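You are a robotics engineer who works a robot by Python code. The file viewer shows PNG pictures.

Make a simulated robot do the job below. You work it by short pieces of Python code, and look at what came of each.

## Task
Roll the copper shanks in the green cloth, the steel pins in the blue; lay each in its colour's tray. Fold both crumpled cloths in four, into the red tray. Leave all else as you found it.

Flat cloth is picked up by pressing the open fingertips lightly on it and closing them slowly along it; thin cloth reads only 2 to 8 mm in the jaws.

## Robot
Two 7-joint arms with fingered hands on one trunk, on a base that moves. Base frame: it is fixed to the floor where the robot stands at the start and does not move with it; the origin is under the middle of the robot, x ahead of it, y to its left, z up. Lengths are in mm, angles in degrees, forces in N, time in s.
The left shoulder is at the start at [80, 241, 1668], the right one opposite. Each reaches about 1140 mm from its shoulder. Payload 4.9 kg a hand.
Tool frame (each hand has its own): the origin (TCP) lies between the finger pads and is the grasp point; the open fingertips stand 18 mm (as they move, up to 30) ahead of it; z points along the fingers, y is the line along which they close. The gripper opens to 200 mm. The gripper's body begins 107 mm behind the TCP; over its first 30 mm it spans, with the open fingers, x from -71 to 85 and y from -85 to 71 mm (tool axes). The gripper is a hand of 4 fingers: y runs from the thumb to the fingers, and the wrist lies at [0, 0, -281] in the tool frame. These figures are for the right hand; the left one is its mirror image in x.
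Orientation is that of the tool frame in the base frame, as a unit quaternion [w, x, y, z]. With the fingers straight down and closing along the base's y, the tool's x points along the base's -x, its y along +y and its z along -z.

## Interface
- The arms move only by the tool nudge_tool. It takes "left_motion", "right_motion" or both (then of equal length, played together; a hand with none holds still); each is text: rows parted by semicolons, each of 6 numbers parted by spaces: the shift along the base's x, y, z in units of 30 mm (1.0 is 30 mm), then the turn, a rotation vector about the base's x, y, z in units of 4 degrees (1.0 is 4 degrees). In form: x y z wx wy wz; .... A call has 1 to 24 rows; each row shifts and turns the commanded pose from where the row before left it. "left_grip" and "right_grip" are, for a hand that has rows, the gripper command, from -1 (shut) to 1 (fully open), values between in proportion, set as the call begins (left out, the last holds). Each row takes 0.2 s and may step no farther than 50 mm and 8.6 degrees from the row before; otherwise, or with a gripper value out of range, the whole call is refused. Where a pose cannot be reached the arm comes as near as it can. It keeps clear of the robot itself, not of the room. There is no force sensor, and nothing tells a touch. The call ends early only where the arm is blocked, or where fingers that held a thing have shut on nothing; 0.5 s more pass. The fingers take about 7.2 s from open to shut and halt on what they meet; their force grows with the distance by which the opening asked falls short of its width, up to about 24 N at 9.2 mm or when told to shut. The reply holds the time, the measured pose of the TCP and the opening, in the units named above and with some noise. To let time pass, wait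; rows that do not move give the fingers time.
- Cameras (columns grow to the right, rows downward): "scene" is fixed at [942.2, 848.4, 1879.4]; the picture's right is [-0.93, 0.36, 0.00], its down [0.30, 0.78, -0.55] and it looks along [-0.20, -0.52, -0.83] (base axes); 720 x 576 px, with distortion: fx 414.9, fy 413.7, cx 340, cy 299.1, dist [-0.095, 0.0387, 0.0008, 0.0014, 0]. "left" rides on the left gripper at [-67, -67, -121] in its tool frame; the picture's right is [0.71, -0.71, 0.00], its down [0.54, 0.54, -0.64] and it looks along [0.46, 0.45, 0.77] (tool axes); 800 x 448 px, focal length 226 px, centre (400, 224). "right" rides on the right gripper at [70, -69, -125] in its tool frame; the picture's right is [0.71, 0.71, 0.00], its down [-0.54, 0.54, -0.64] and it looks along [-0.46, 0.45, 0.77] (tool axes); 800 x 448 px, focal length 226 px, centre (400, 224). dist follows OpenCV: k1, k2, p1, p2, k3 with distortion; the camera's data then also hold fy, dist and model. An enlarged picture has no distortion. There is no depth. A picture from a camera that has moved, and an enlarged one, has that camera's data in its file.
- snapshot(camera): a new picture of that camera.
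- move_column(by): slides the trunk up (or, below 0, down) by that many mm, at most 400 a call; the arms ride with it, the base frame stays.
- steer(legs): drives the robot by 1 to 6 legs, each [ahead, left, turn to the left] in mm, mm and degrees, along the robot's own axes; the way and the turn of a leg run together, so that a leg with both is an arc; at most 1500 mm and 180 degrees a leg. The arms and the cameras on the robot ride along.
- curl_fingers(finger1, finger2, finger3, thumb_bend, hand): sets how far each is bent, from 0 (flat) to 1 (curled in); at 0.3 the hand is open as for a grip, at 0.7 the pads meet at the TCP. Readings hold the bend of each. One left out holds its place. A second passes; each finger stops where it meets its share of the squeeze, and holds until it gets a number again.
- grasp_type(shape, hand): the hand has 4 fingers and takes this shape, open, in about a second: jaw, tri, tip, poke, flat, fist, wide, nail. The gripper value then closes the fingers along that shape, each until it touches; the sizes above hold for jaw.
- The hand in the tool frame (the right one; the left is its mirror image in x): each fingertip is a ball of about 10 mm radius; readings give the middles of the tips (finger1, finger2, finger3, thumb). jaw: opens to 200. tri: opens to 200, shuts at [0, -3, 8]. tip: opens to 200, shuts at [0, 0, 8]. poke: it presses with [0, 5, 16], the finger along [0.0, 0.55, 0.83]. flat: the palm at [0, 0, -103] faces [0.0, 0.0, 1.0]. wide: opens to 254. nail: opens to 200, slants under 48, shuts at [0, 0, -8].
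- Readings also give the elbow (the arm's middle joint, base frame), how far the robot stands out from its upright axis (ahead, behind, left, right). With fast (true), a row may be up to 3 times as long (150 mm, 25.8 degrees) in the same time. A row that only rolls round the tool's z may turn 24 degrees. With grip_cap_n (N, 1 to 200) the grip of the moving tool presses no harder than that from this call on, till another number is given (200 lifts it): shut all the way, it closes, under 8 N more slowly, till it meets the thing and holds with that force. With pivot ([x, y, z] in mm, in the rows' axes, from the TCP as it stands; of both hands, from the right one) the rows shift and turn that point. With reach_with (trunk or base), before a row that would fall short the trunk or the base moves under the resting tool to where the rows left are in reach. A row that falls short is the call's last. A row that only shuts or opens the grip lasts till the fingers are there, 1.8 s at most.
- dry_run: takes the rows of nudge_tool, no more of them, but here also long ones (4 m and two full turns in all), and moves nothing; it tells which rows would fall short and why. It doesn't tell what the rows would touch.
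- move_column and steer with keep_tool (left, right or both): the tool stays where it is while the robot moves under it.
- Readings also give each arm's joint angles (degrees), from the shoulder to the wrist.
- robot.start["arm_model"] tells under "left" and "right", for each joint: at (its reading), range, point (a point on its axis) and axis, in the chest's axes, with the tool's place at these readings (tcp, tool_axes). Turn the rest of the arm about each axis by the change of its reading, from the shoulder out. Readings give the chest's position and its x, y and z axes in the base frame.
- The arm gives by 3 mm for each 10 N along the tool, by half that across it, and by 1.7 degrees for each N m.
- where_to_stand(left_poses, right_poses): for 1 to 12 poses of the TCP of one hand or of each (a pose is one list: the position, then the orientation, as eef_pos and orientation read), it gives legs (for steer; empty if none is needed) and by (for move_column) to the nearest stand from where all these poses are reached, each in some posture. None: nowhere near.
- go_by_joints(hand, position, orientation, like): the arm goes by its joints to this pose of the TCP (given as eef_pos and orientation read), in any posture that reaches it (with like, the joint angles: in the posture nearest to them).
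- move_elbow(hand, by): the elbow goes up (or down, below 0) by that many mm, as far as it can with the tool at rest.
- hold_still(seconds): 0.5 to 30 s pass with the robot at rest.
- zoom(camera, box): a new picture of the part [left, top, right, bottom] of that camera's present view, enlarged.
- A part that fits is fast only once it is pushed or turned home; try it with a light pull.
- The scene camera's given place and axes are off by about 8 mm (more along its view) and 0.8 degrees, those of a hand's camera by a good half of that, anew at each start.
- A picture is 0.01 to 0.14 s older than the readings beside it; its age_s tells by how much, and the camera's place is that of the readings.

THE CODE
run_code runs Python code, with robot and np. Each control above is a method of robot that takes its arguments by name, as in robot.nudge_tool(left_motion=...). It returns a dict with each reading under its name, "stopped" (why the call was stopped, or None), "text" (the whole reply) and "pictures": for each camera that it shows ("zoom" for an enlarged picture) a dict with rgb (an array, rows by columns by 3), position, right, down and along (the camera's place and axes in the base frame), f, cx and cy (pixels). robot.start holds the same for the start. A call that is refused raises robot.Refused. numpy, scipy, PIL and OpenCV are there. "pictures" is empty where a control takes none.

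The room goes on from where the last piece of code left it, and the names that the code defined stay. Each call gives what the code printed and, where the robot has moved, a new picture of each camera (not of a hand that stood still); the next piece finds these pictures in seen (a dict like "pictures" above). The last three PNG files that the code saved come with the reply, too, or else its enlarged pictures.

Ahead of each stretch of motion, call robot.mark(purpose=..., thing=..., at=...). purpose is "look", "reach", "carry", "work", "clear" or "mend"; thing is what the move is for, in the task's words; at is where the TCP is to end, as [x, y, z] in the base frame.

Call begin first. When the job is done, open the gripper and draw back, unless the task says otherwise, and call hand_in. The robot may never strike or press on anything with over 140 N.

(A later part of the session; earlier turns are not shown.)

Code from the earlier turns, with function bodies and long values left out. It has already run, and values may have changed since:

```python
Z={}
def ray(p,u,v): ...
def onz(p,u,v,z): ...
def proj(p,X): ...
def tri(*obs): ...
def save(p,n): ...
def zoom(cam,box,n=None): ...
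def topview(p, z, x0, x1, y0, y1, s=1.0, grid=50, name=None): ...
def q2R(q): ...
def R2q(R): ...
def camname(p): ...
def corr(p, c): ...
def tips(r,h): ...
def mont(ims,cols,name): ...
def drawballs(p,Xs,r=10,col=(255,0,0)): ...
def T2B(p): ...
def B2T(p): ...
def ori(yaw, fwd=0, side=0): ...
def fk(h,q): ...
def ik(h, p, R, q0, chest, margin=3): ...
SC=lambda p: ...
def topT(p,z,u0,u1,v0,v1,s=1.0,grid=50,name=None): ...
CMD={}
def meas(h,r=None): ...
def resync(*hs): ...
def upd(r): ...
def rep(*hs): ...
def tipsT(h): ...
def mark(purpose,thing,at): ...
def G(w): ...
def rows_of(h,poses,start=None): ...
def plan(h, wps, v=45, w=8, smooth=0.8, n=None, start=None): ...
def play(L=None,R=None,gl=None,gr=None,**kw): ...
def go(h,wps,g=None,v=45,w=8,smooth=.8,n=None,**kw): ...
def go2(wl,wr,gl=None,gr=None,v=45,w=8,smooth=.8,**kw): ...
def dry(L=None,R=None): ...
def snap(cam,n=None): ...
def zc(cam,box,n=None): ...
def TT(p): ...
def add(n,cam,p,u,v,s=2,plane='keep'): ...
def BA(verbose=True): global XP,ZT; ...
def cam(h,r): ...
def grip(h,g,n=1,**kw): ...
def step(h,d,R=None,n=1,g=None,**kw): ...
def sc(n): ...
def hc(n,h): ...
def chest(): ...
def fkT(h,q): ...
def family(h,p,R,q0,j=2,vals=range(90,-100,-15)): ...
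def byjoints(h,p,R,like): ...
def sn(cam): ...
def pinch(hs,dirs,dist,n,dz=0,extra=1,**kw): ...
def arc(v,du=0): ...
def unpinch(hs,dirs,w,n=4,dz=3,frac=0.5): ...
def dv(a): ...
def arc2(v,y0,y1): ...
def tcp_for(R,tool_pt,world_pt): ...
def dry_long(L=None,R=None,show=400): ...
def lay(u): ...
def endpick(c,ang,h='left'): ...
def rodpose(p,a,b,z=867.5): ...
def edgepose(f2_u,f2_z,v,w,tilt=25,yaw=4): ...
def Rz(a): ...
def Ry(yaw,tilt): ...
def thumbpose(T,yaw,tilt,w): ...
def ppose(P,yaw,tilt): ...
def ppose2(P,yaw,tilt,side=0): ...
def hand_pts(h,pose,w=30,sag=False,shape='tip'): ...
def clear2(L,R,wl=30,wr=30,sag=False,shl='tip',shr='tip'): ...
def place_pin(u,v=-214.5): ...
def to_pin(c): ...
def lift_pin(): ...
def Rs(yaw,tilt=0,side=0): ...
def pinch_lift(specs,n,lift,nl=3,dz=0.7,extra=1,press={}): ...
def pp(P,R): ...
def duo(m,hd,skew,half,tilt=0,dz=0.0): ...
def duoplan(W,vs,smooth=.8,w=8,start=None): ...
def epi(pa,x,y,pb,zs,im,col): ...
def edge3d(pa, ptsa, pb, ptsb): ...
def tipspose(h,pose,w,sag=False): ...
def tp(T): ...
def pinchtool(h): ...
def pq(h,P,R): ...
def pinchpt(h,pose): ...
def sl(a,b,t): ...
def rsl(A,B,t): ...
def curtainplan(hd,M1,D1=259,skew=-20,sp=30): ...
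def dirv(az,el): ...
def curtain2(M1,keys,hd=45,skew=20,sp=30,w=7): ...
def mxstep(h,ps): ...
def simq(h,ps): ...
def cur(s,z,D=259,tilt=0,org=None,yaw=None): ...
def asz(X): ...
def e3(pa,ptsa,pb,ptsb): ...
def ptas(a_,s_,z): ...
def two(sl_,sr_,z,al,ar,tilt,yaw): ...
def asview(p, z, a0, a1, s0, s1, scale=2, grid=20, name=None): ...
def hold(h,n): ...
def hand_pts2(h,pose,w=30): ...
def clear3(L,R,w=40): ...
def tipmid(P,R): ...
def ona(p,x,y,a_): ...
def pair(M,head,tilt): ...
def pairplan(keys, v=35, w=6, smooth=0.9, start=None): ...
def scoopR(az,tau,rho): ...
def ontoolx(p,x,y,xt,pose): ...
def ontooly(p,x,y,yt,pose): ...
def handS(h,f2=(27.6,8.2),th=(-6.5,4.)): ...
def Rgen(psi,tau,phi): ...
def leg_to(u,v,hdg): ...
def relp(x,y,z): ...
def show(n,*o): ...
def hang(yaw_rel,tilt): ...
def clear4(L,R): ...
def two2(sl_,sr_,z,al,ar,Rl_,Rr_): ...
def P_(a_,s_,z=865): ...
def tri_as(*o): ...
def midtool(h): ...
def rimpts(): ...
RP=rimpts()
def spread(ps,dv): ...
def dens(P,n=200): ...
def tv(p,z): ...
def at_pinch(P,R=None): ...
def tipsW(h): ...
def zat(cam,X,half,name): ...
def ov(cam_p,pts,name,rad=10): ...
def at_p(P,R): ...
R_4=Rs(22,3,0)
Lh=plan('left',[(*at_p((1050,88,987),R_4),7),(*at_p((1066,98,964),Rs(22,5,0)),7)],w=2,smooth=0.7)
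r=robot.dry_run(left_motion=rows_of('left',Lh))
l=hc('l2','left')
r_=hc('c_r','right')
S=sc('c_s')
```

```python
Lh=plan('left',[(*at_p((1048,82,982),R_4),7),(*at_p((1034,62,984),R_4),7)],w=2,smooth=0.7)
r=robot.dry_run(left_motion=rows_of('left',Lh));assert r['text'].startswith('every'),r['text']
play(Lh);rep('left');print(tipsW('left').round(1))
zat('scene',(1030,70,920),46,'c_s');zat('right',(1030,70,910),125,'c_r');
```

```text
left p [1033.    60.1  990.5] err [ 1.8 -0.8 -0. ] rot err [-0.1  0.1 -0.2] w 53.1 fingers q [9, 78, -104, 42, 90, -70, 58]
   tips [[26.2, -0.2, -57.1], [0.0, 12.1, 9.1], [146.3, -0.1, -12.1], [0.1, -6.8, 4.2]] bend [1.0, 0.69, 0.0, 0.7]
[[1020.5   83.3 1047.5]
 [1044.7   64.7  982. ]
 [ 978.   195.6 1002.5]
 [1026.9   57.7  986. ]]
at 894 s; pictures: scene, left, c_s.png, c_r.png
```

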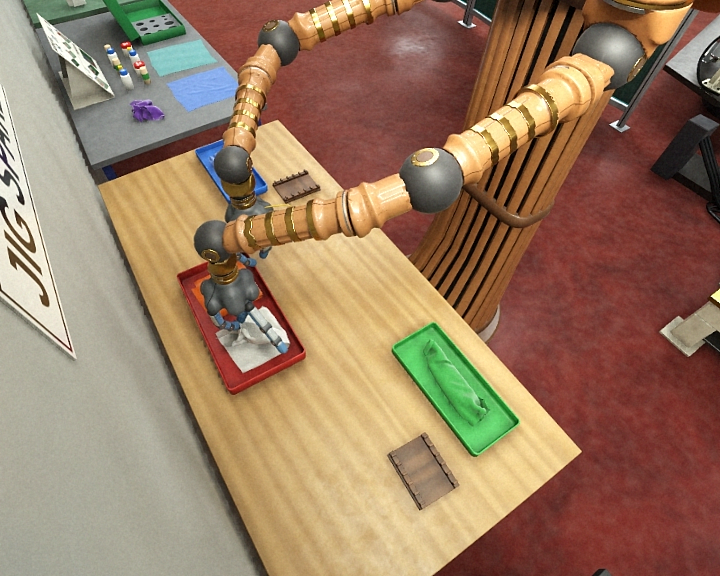

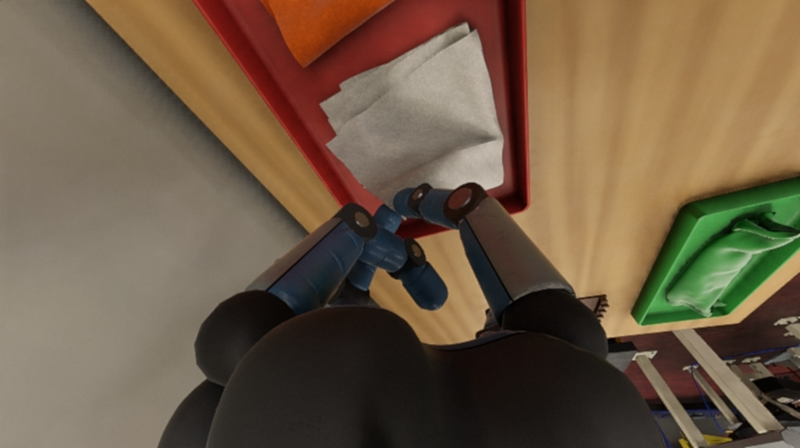

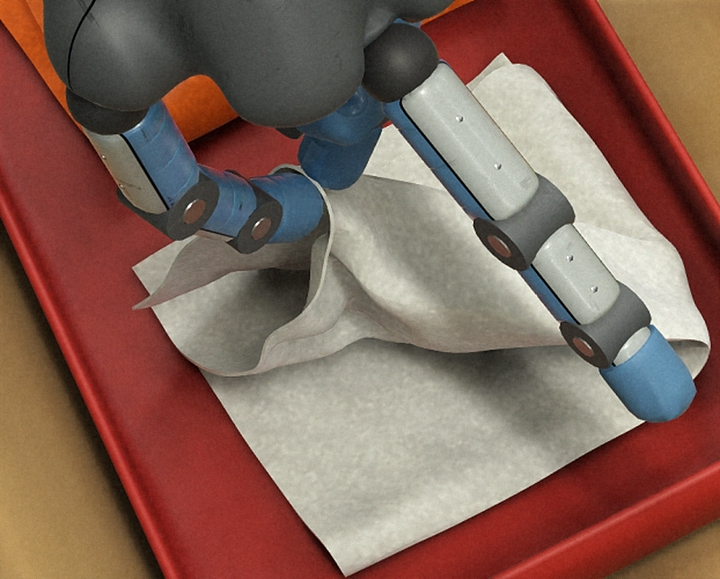

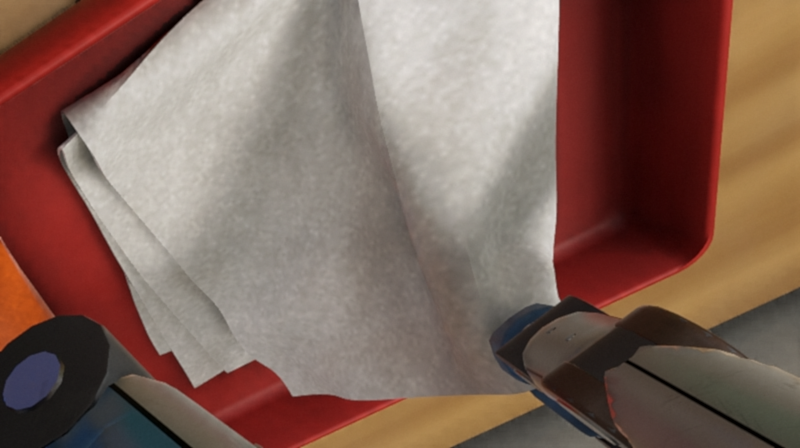

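```python
Z['l2']=seen['left'];l=hc('l2','left');r_=hc('c_r','right');S=sc('c_s')
print('top',tri((l,325,144),(r_,293,396),(S,132,308)))
print('2nd',tri((l,328,119),(r_,227,372)))
zoom('left',(290,0,540,230),'c_l');zat('right',(985,65,905),130,'c_r2');zat('scene',(950,70,885),30,'c_s2');
```

```text
top (array([1100.8,   17.6,  895.4]), [1.5, 1.3, 0.3])
2nd (array([1094.5,    1.8,  869.9]), [1.2, 1.2])
at 894 s; pictures: c_l.png, c_r2.png, c_s2.png
```

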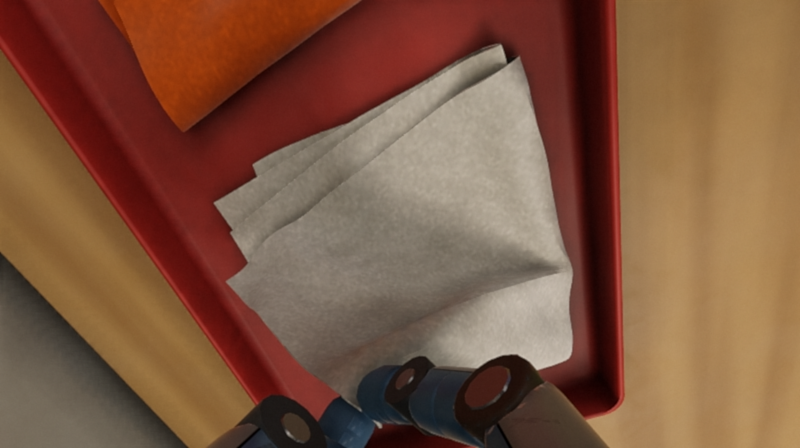

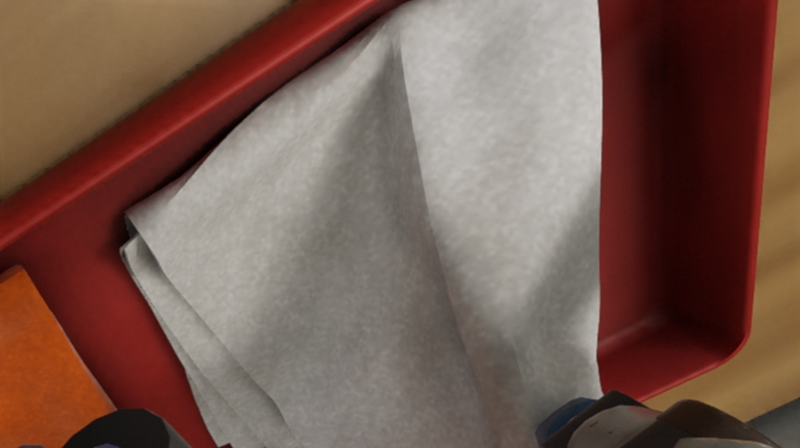

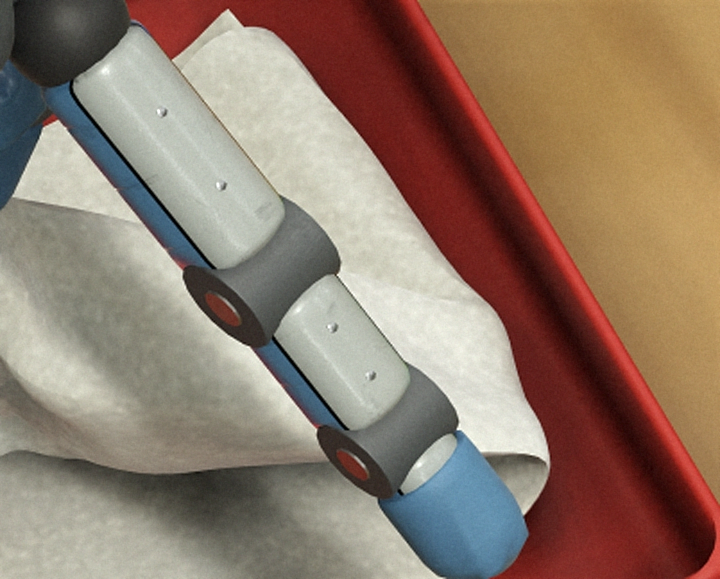

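```python
Lh=plan('left',[(*at_p((1016,60,1003),R_4),7)],w=2,smooth=0.7)
r=robot.dry_run(left_motion=rows_of('left',Lh));assert r['text'].startswith('every'),r['text']
play(Lh);rep('left');print(tipsW('left').round(1))
zat('scene',(1020,60,920),50,'c_s');zat('right',(1010,65,915),150,'c_r');
```

```text
left p [1014.4   57.9 1009.7] err [ 1.2 -1.   0.2] rot err [-0.1  0.1 -0.2] w 53.1 fingers q [13, 80, -105, 52, 88, -71, 63]
   tips [[26.2, -0.2, -57.1], [0.0, 12.1, 9.1], [146.3, -0.1, -12.1], [0.1, -6.8, 4.2]] bend [1.0, 0.69, 0.0, 0.7]
[[1001.8   81.1 1066.7]
 [1026.1   62.5 1001.2]
 [ 959.4  193.4 1021.7]
 [1008.3   55.5 1005.2]]
at 895 s; pictures: scene, left, c_s.png, c_r.png
```

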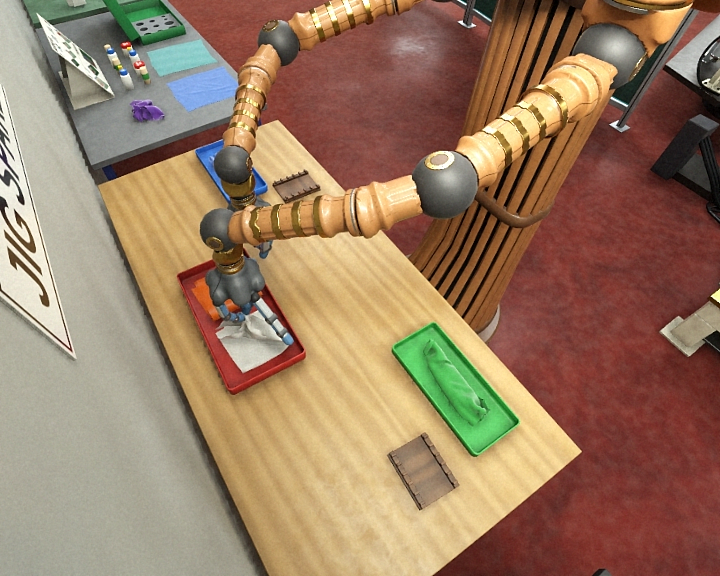

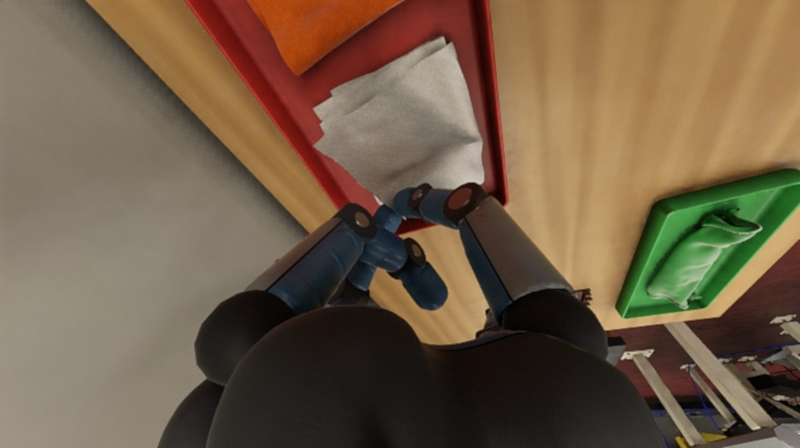

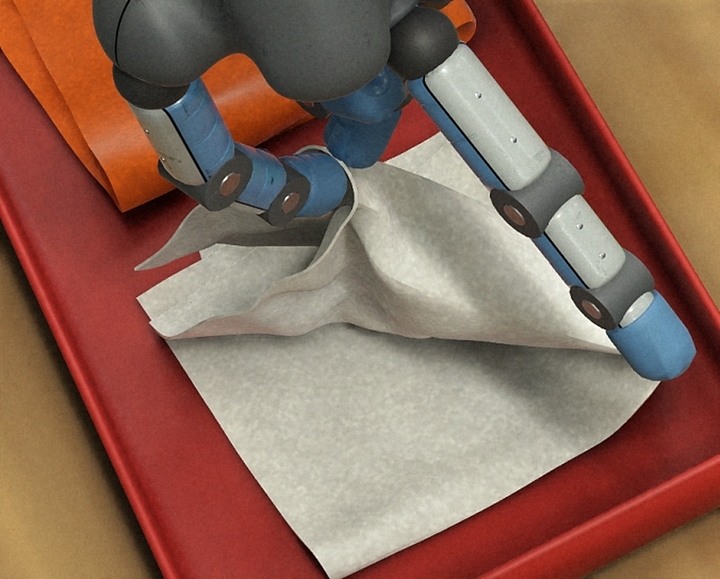

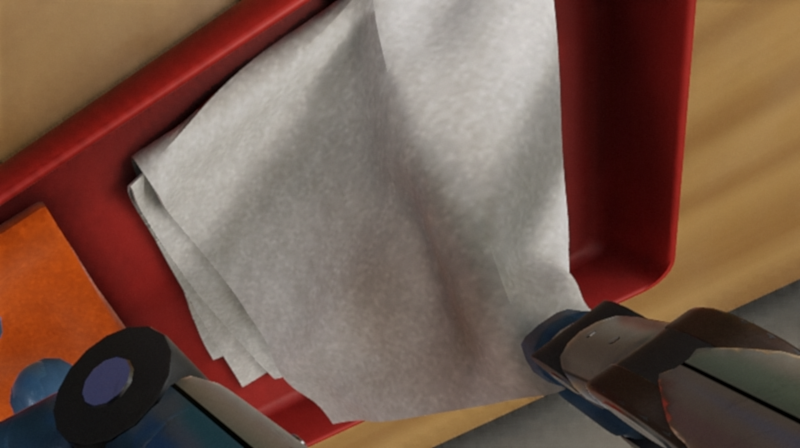

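```python
Z['l2']=seen['left'];l=hc('l2','left');r_=hc('c_r','right');S=sc('c_s')
print('top',tri((l,312,146),(r_,333,422),(S,134,269)))
print('2nd',tri((l,319,125),(r_,274,378),(S,149,321)))
print('3rd',tri((l,313,109),(r_,242,386),(S,136,298)))
print('B',tri((l,451,41),(r_,132,158)))
zoom('left',(290,10,520,230),'c_l');
```

```text
top (array([1090.6,    9.6,  923.5]), [1.0, 1.1, 0.2])
2nd (array([1094.3,    2.6,  875.6]), [0.9, 1.1, 0.3])
3rd (array([1094.2,  -13.5,  869.1]), [0.4, 0.8, 0.6])
B (array([937.3, -10.7, 871.7]), [1.0, 1.0])
at 895 s; pictures: c_l.png
```

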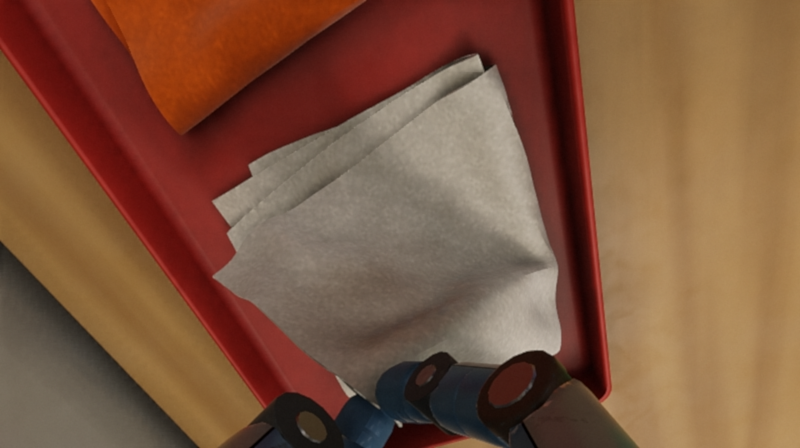

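```python
Lh=plan('left',[(*at_p((1034,61,981),R_4),7),(*at_p((1049,72,957),Rs(22,5,0)),7)],w=2,smooth=0.7)
r=robot.dry_run(left_motion=rows_of('left',Lh));assert r['text'].startswith('every'),r['text']
play(Lh);rep('left');print(tipsW('left').round(1))
zat('scene',(1030,70,910),46,'c_s');zat('right',(1010,65,905),140,'c_r');
```

```text
left p [1048.2   70.3  962.8] err [ 2.2 -0.5 -0.6] rot err [ 0.1 -0.1 -0.2] w 53.1 fingers q [6, 75, -103, 35, 87, -67, 54]
   tips [[26.2, -0.2, -57.1], [0.0, 12.1, 9.1], [146.3, -0.1, -12.1], [0.1, -6.8, 4.2]] bend [1.0, 0.69, 0.0, 0.7]
[[1033.5   92.5 1019.7]
 [1060.1   75.   954.8]
 [ 992.7  205.6  975. ]
 [1042.2   68.   958. ]]
at 898 s; pictures: scene, left, c_s.png, c_r.png
```

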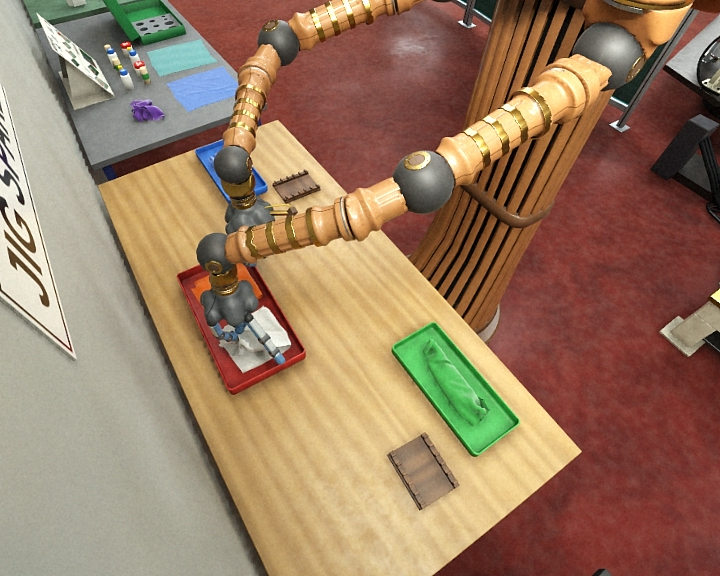

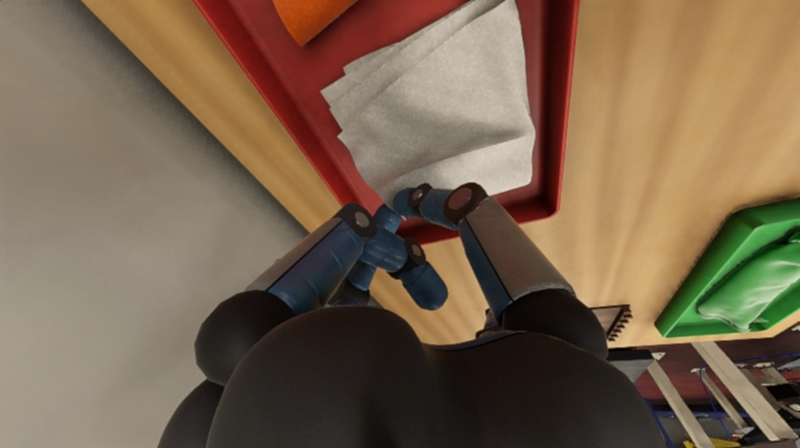

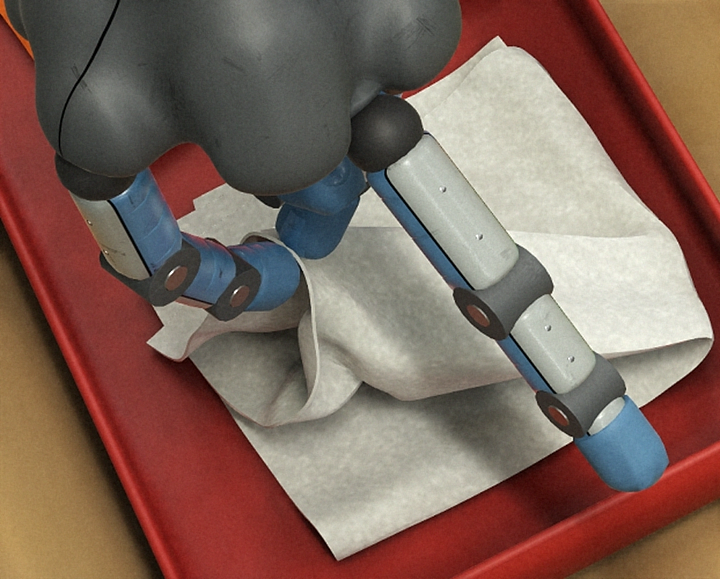

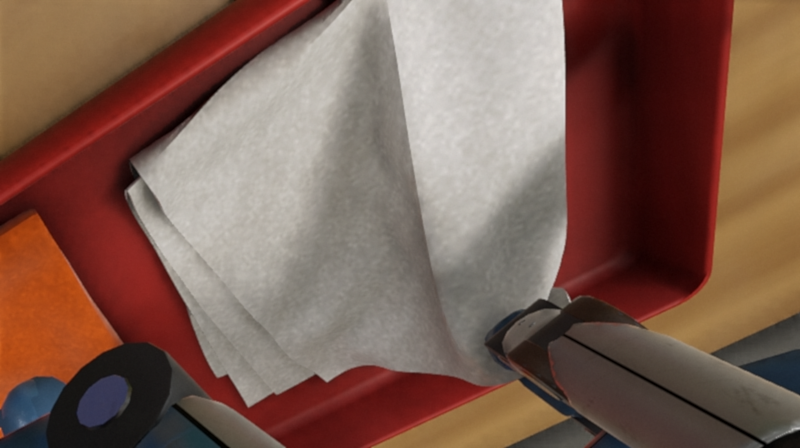

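```python
Z['l2']=seen['left'];l=hc('l2','left');r_=hc('c_r','right');S=sc('c_s')
print('top',tri((l,337,137),(r_,327,381),(S,147,343)))
Lh=plan('left',[(*at_p((1036,56,982),R_4),8),(*at_p((1025,43,997),R_4),7)],w=2,smooth=0.7)
r=robot.dry_run(left_motion=rows_of('left',Lh));assert r['text'].startswith('every'),r['text']
PR,rr=hand_pts2('right',CMD['right'],w=13);P,rad=hand_pts2('left',Lh[-1],w=2)
print('hand gap',(np.linalg.norm(P[:,None]-PR[None],axis=2)-rad[:,None]-rr[None]).min())
```

```text
top (array([1101.8,   26.5,  872.2]), [0.8, 0.9, 0.2])
hand gap 2.8545771361745835
at 898 s; pictures: scene
```

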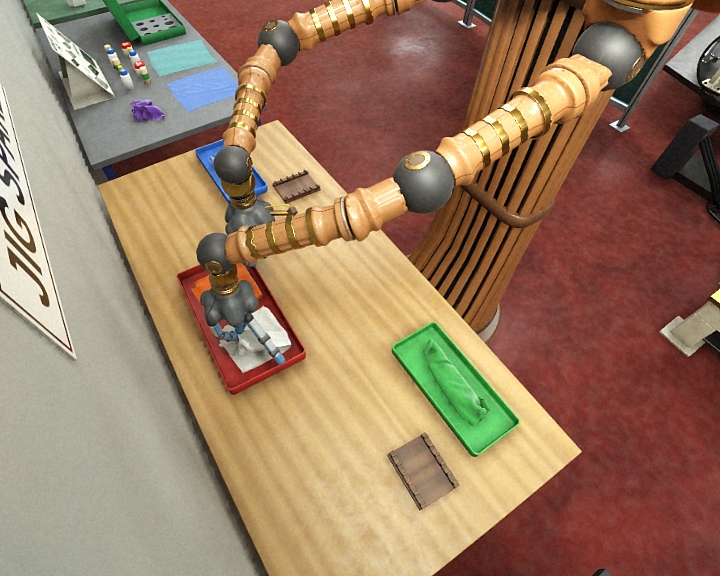

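```python
Lh=plan('left',[(*at_p((1036,56,982),R_4),8),(*at_p((1025,42,997),R_4),7)],w=2,smooth=0.7)
Rh=plan('right',[(CMD['right'][0]+[-12,-28,0],None,9)],smooth=0.7)
play(Lh,Rh);rep('left');print(tipsW('left').round(1))
zat('scene',(1020,55,915),52,'c_s');zat('right',(1010,55,910),140,'c_r');
```

```text
left p [1024.1   39.9 1003.4] err [ 1.9 -1.  -0.1] rot err [ 0.2  0.2 -0.3] w 53.1 fingers q [9, 79, -104, 45, 89, -71, 61]
   tips [[26.2, -0.2, -57.1], [0.0, 12.1, 9.1], [146.3, -0.1, -12.1], [0.1, -6.8, 4.2]] bend [1.0, 0.69, 0.0, 0.7]
[[1011.7   62.8 1060.5]
 [1035.8   44.5  994.9]
 [ 969.3  175.4 1016.1]
 [1018.    37.5  998.9]]
at 900 s; pictures: scene, right, left, c_s.png, c_r.png
```

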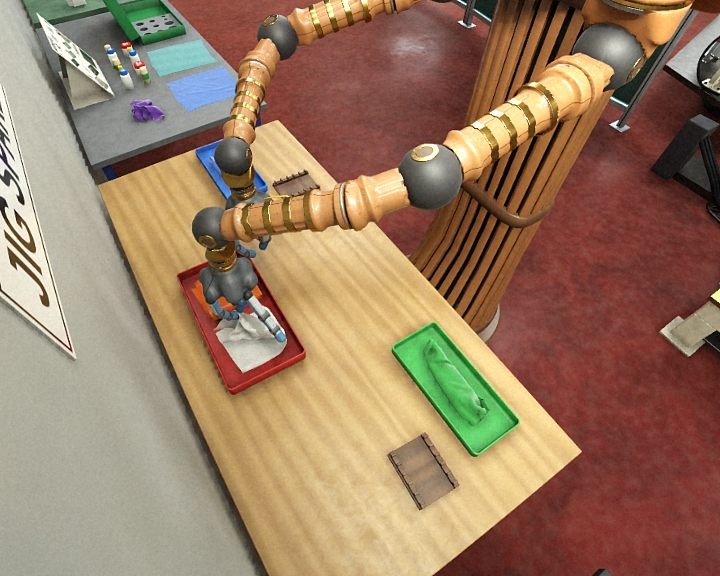

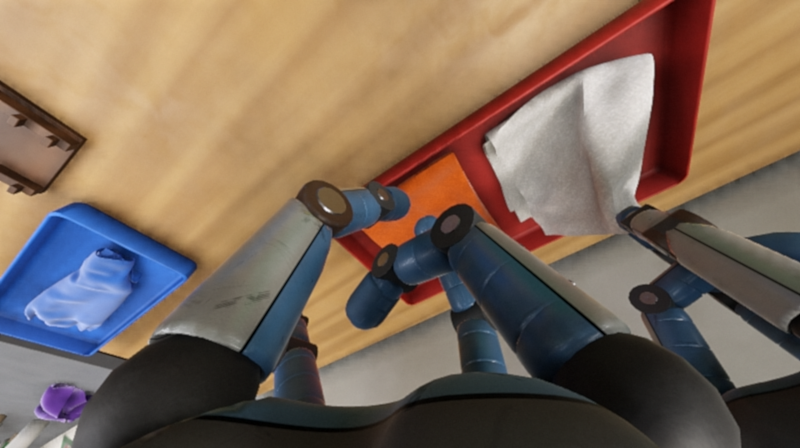

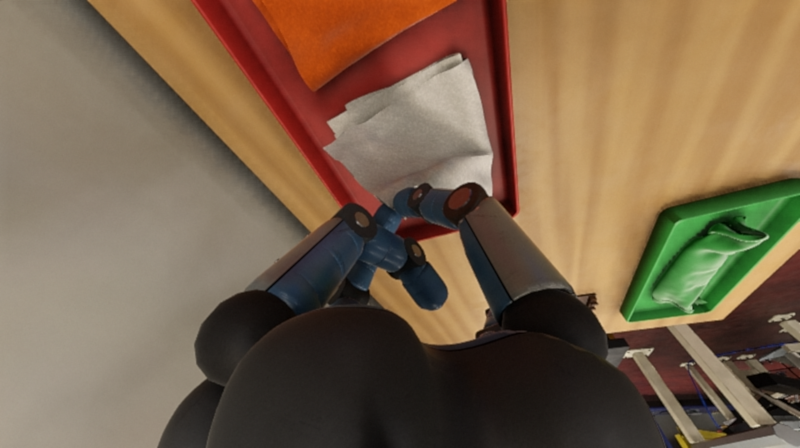

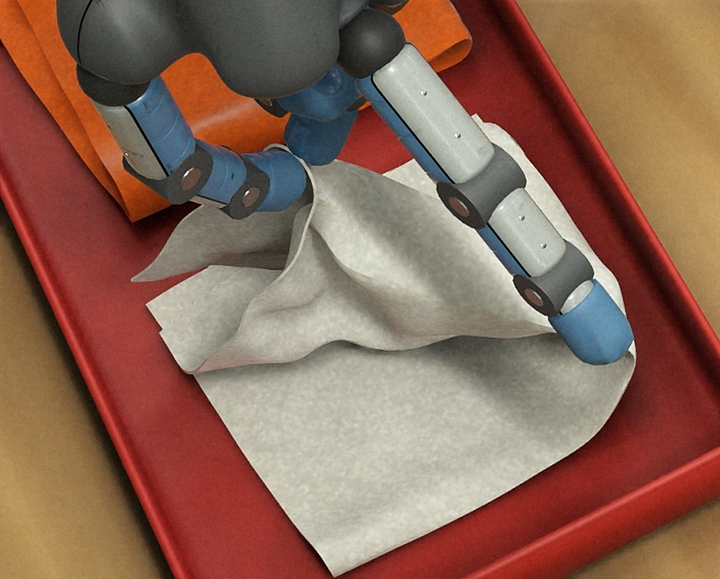

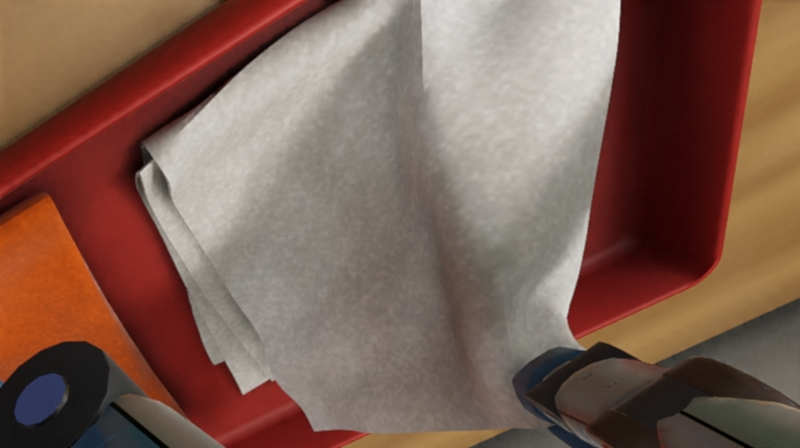

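```python
Z['l2']=seen['left'];l=hc('l2','left');r_=hc('c_r','right');S=sc('c_s')
print('top',tri((l,323,149),(r_,314,431),(S,131,281)))
print('2nd',onz(S,159,333,872),'3rd',tri((l,326,122),(r_,243,393),(S,146,305)))
Lh=plan('left',[(*at_p((1040,40,983),R_4),7),(*at_p((1051,45,968),R_4),6)],w=2,smooth=0.7)
r=robot.dry_run(left_motion=rows_of('left',Lh));assert r['text'].startswith('every'),r['text']
play(Lh);rep('left');print(tipsW('left').round(1))
zat('scene',(1025,55,910),50,'c_s');zat('right',(1010,55,905),135,'c_r');
```

```text
top (array([1095.4,   -0.1,  910.4]), [0.4, 0.3, 0.1])
2nd [1094.98212871    2.98487239  872.        ] 3rd (array([1094.6,  -13.8,  868.6]), [1.1, 1.2, 0.2])
left p [1052.8   42.   973.5] err [ 4.6 -1.8 -1. ] rot err [-0.1  0.2 -0.2] w 53.1 fingers q [-2, 75, -100, 22, 92, -70, 48]
   tips [[26.2, -0.2, -57.1], [0.0, 12.1, 9.1], [146.3, -0.1, -12.1], [0.1, -6.8, 4.2]] bend [1.0, 0.69, 0.0, 0.7]
[[1040.3   65.3 1030.5]
 [1064.5   46.7  965. ]
 [ 997.8  177.6  985.4]
 [1046.7   39.7  969. ]]
at 902 s; pictures: scene, left, c_s.png, c_r.png
```

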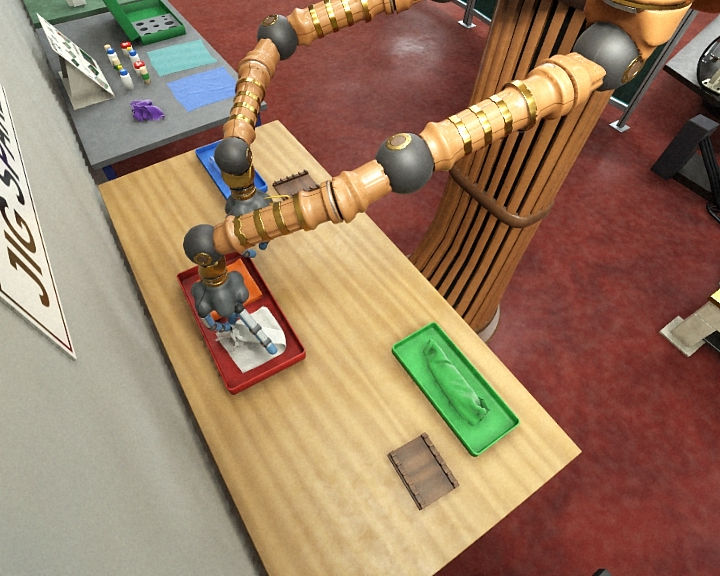

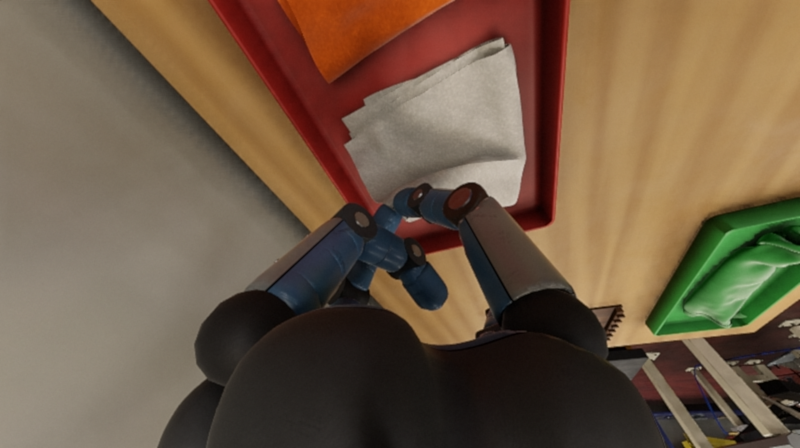

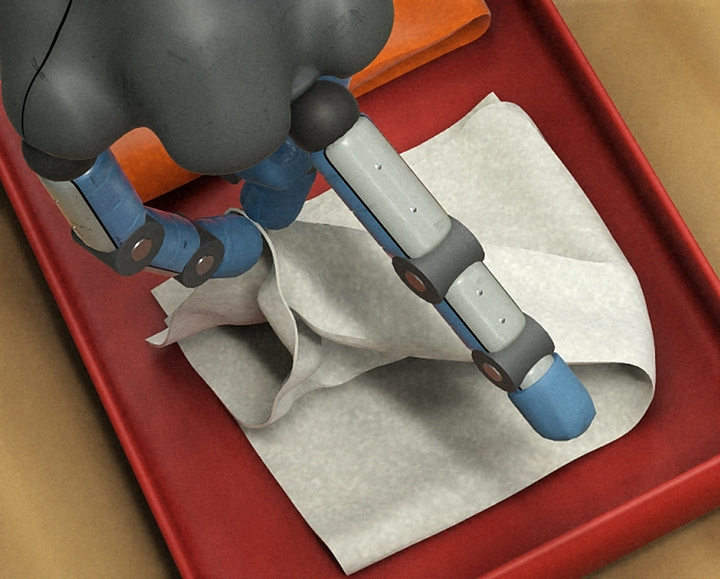

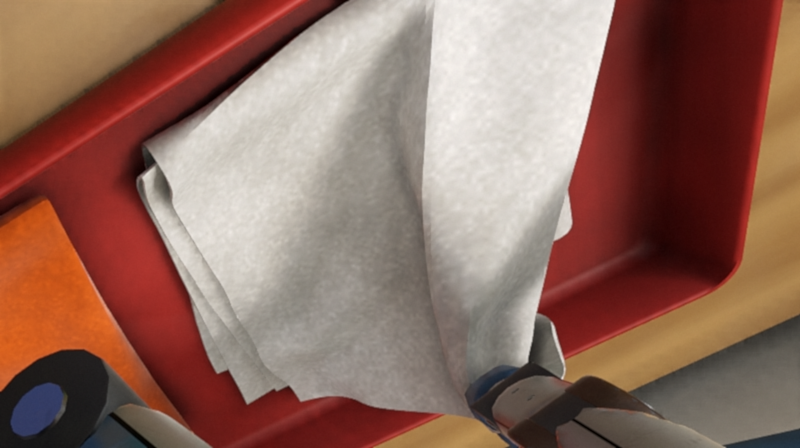

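```python
Z['l2']=seen['left'];l=hc('l2','left');r_=hc('c_r','right');S=sc('c_s')
print('top',tri((l,344,146),(r_,299,400),(S,145,340)))
Lh=plan('left',[(*at_p((1056,68,957),Rs(22,5,0)),7),(*at_p((1065,88,942),Rs(22,9,0)),7)],w=2,smooth=0.7)
r=robot.dry_run(left_motion=rows_of('left',Lh));assert r['text'].startswith('every'),r['text']
play(Lh);rep('left');print(tipsW('left').round(1))
zat('scene',(1030,75,900),46,'c_s');zat('right',(1010,60,895),125,'c_r');
```

```text
top (array([1104.7,    8.7,  874.2]), [0.5, 0.7, 0.3])
left p [1063.2   86.   948.3] err [ 1.6 -0.6  0.1] rot err [-0.1  0.1 -0.1] w 53.1 fingers q [6, 74, -104, 34, 84, -63, 55]
   tips [[26.2, -0.2, -57.1], [0.0, 12.1, 9.1], [146.3, -0.1, -12.1], [0.1, -6.8, 4.2]] bend [1.0, 0.69, 0.0, 0.7]
[[1045.1  106.9 1004.7]
 [1075.6   90.9  941.2]
 [1006.8  221.   960.1]
 [1057.6   83.8  943.1]]
at 905 s; pictures: scene, left, c_s.png, c_r.png
```

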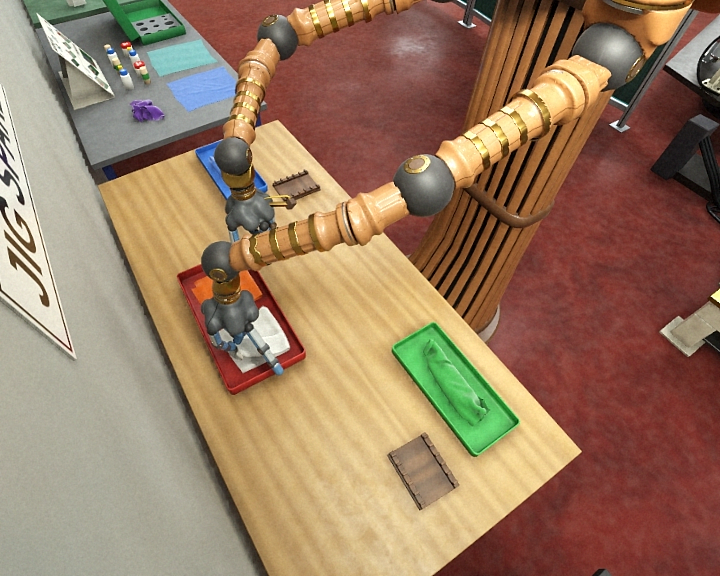

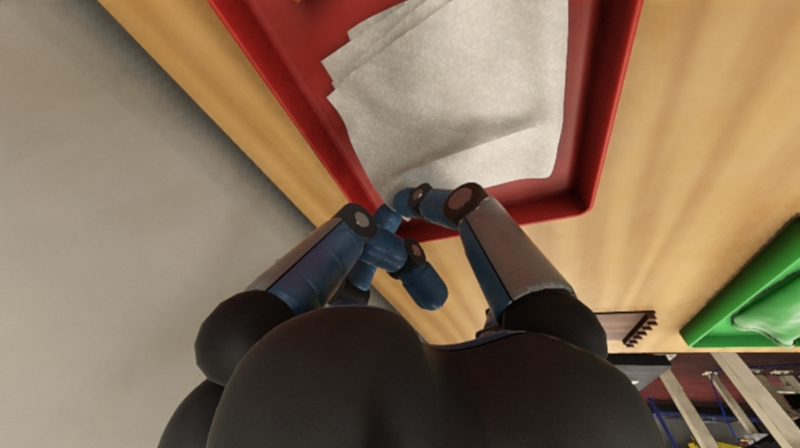

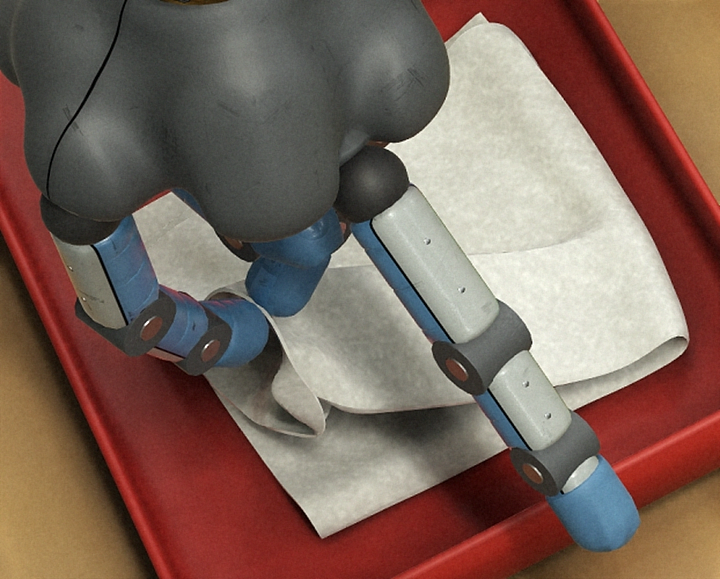

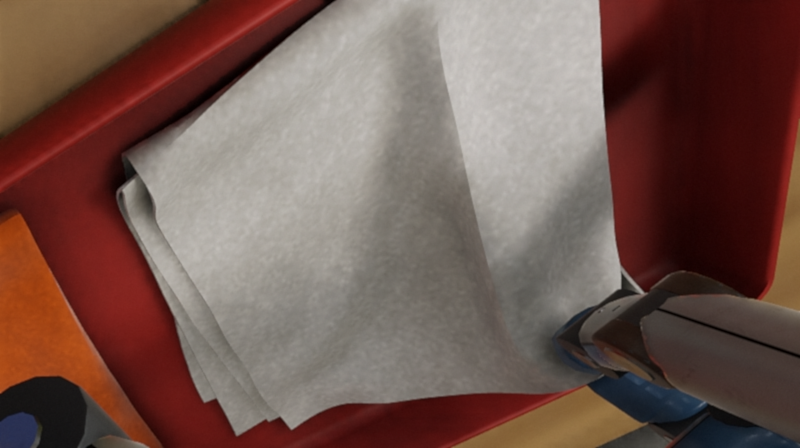

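```python
Z['l2']=seen['left'];l=hc('l2','left');r_=hc('c_r','right');S=sc('c_s')
print('top',tri((l,326,97),(r_,292,430)))
zat('scene',(1055,112,918),14,'c_s2');zat('right',(1060,112,920),40,'c_r2');zoom('left',(350,170,470,237),'c_l');
```

```text
top (array([1103.5,    8.4,  873.7]), [0.6, 0.6])
at 905 s; pictures: c_s2.png, c_r2.png, c_l.png
```

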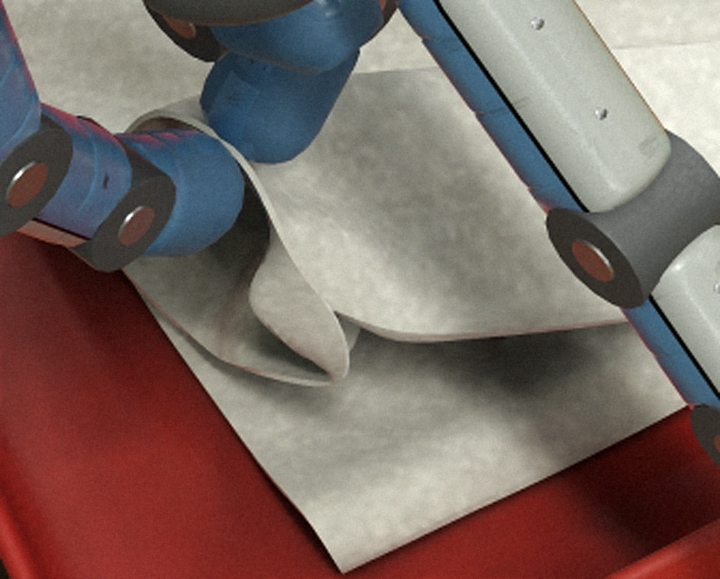

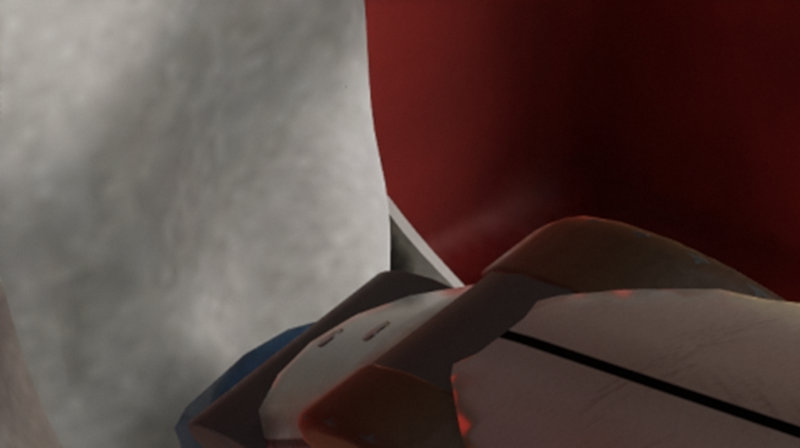

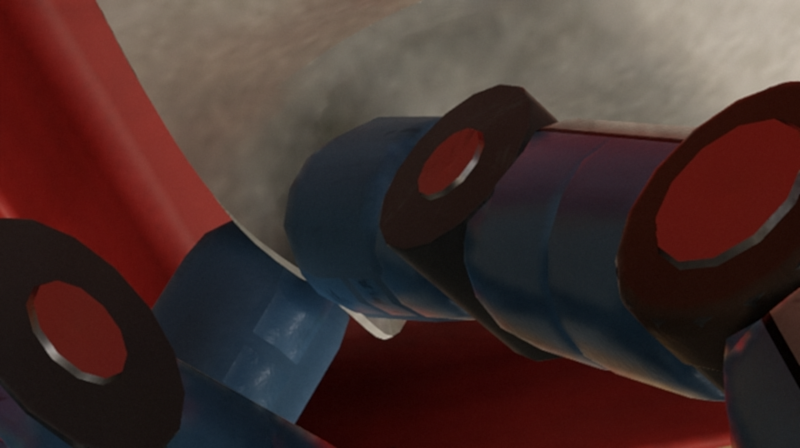

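```python
Lh=plan('left',[(*at_p((1076,99,922),Rs(22,14,0)),6),(*at_p((1086,106,903),Rs(22,19,0)),5)],w=2,smooth=0.7)
r=robot.dry_run(left_motion=rows_of('left',Lh));assert r['text'].startswith('every'),r['text']
play(Lh);rep('left');print(tipsW('left').round(1))
zat('scene',(1040,80,890),42,'c_s');zat('right',(1010,60,885),115,'c_r');
```

```text
left p [1083.8  104.   908.6] err [ 2.1 -0.2  0.2] rot err [ 0.   0.1 -0. ] w 53.1 fingers q [6, 72, -111, 35, 78, -53, 63]
   tips [[26.2, -0.2, -57.1], [0.0, 12.1, 9.1], [146.3, -0.1, -12.1], [0.1, -6.8, 4.2]] bend [1.0, 0.69, 0.0, 0.7]
[[1056.7  121.2  962.6]
 [1097.1  109.4  903.9]
 [1025.4  238.2  920.3]
 [1079.   102.2  902.4]]
at 908 s; pictures: scene, left, c_s.png, c_r.png
```

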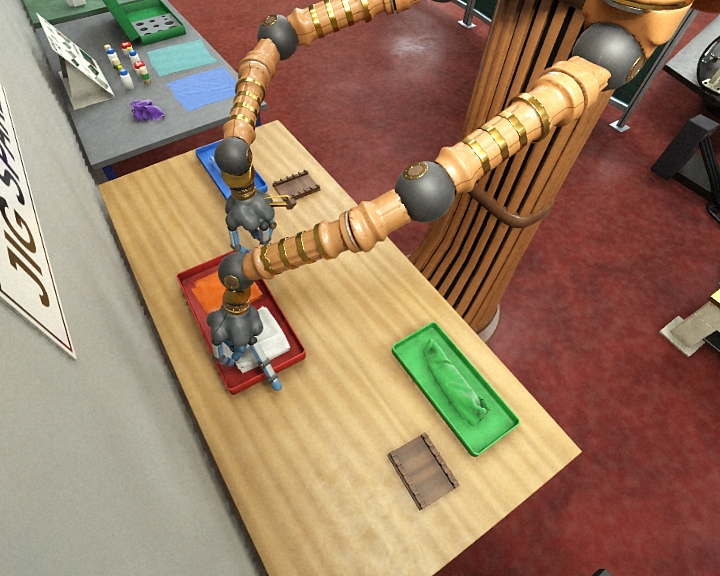

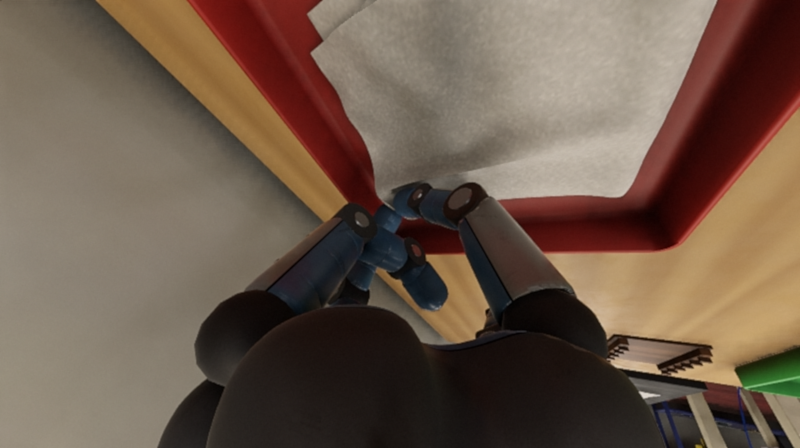

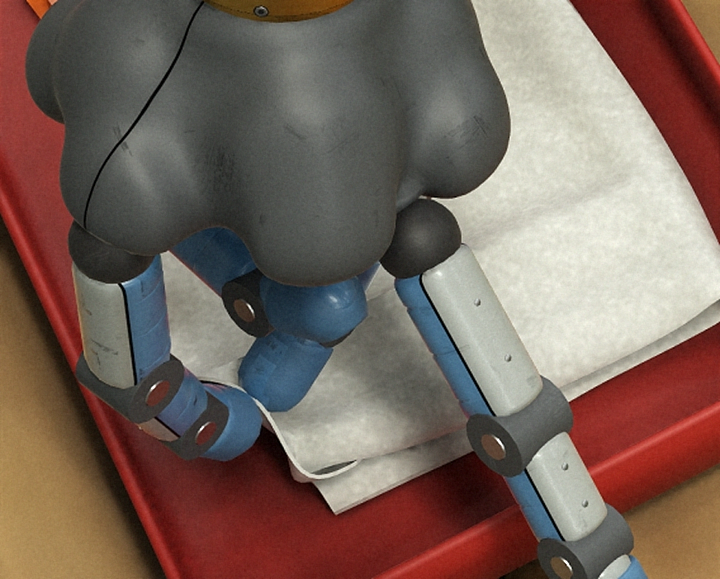

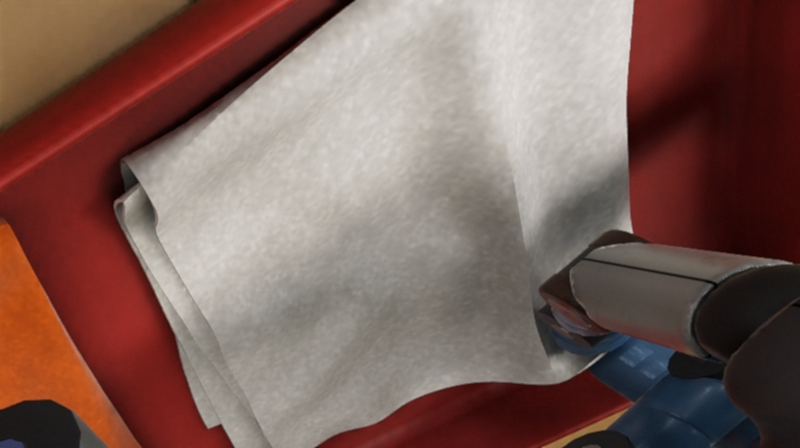

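```python
Z['l2']=seen['left'];l=hc('l2','left')
zat('scene',(1075,125,890),12,'c_s2');zat('right',(1075,40,880),80,'c_r2');zoom('left',(290,0,530,230),'c_l');
print(onz(l,310,53,874),onz(l,307,14,869))
```

```text
[1101.01512195    0.5281237   874.        ] [1093.40094669  -13.06699308  869.        ]
at 908 s; pictures: c_s2.png, c_r2.png, c_l.png
```

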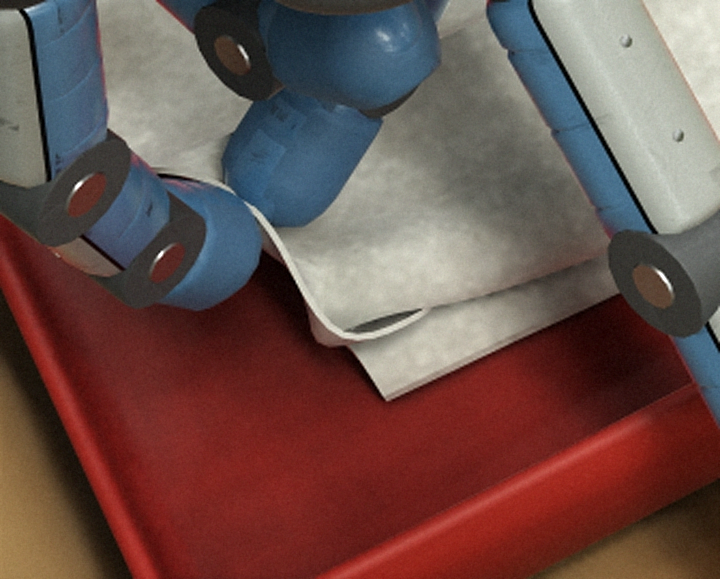

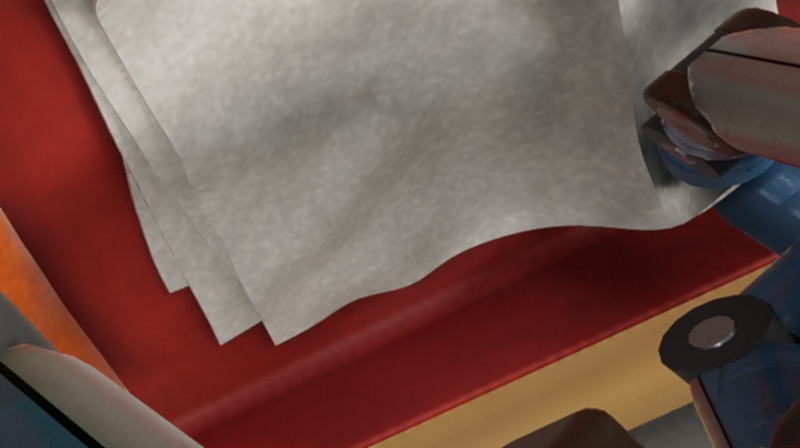

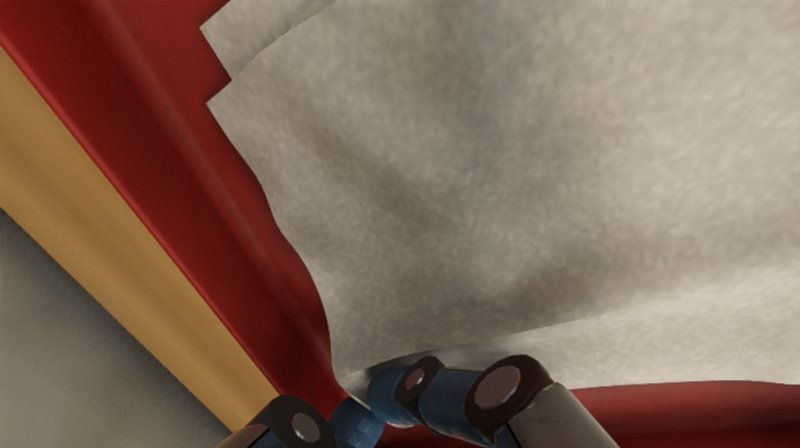

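```python
Lh=plan('left',[(*at_p((1093,104,888),Rs(22,21,0)),4)],w=2,smooth=0.7)
r=robot.dry_run(left_motion=rows_of('left',Lh));assert r['text'].startswith('every'),r['text']
P,rad=hand_pts2('left',Lh[-1],w=20);print('rim',(np.linalg.norm(P[:,None]-RP[None],axis=2).min(1)-rad).min())
play(Lh);rep('left');print(tipsW('left').round(1))
zat('scene',(1070,110,885),22,'c_s');zat('right',(1040,60,880),100,'c_r');
```

```text
rim 7.09400187008497
left p [1091.   101.4  892.9] err [ 2.5 -0.7 -0.4] rot err [ 0.1 -0.  -0. ] w 53.1 fingers q [4, 70, -111, 30, 77, -51, 63]
   tips [[26.2, -0.2, -57.1], [0.0, 12.1, 9.1], [146.3, -0.1, -12.1], [0.1, -6.8, 4.2]] bend [1.0, 0.69, 0.0, 0.7]
[[1062.   117.9  946.1]
 [1104.5  106.9  888.8]
 [1032.1  235.4  904.3]
 [1086.5   99.7  886.5]]
at 909 s; pictures: scene, left, c_s.png, c_r.png
```

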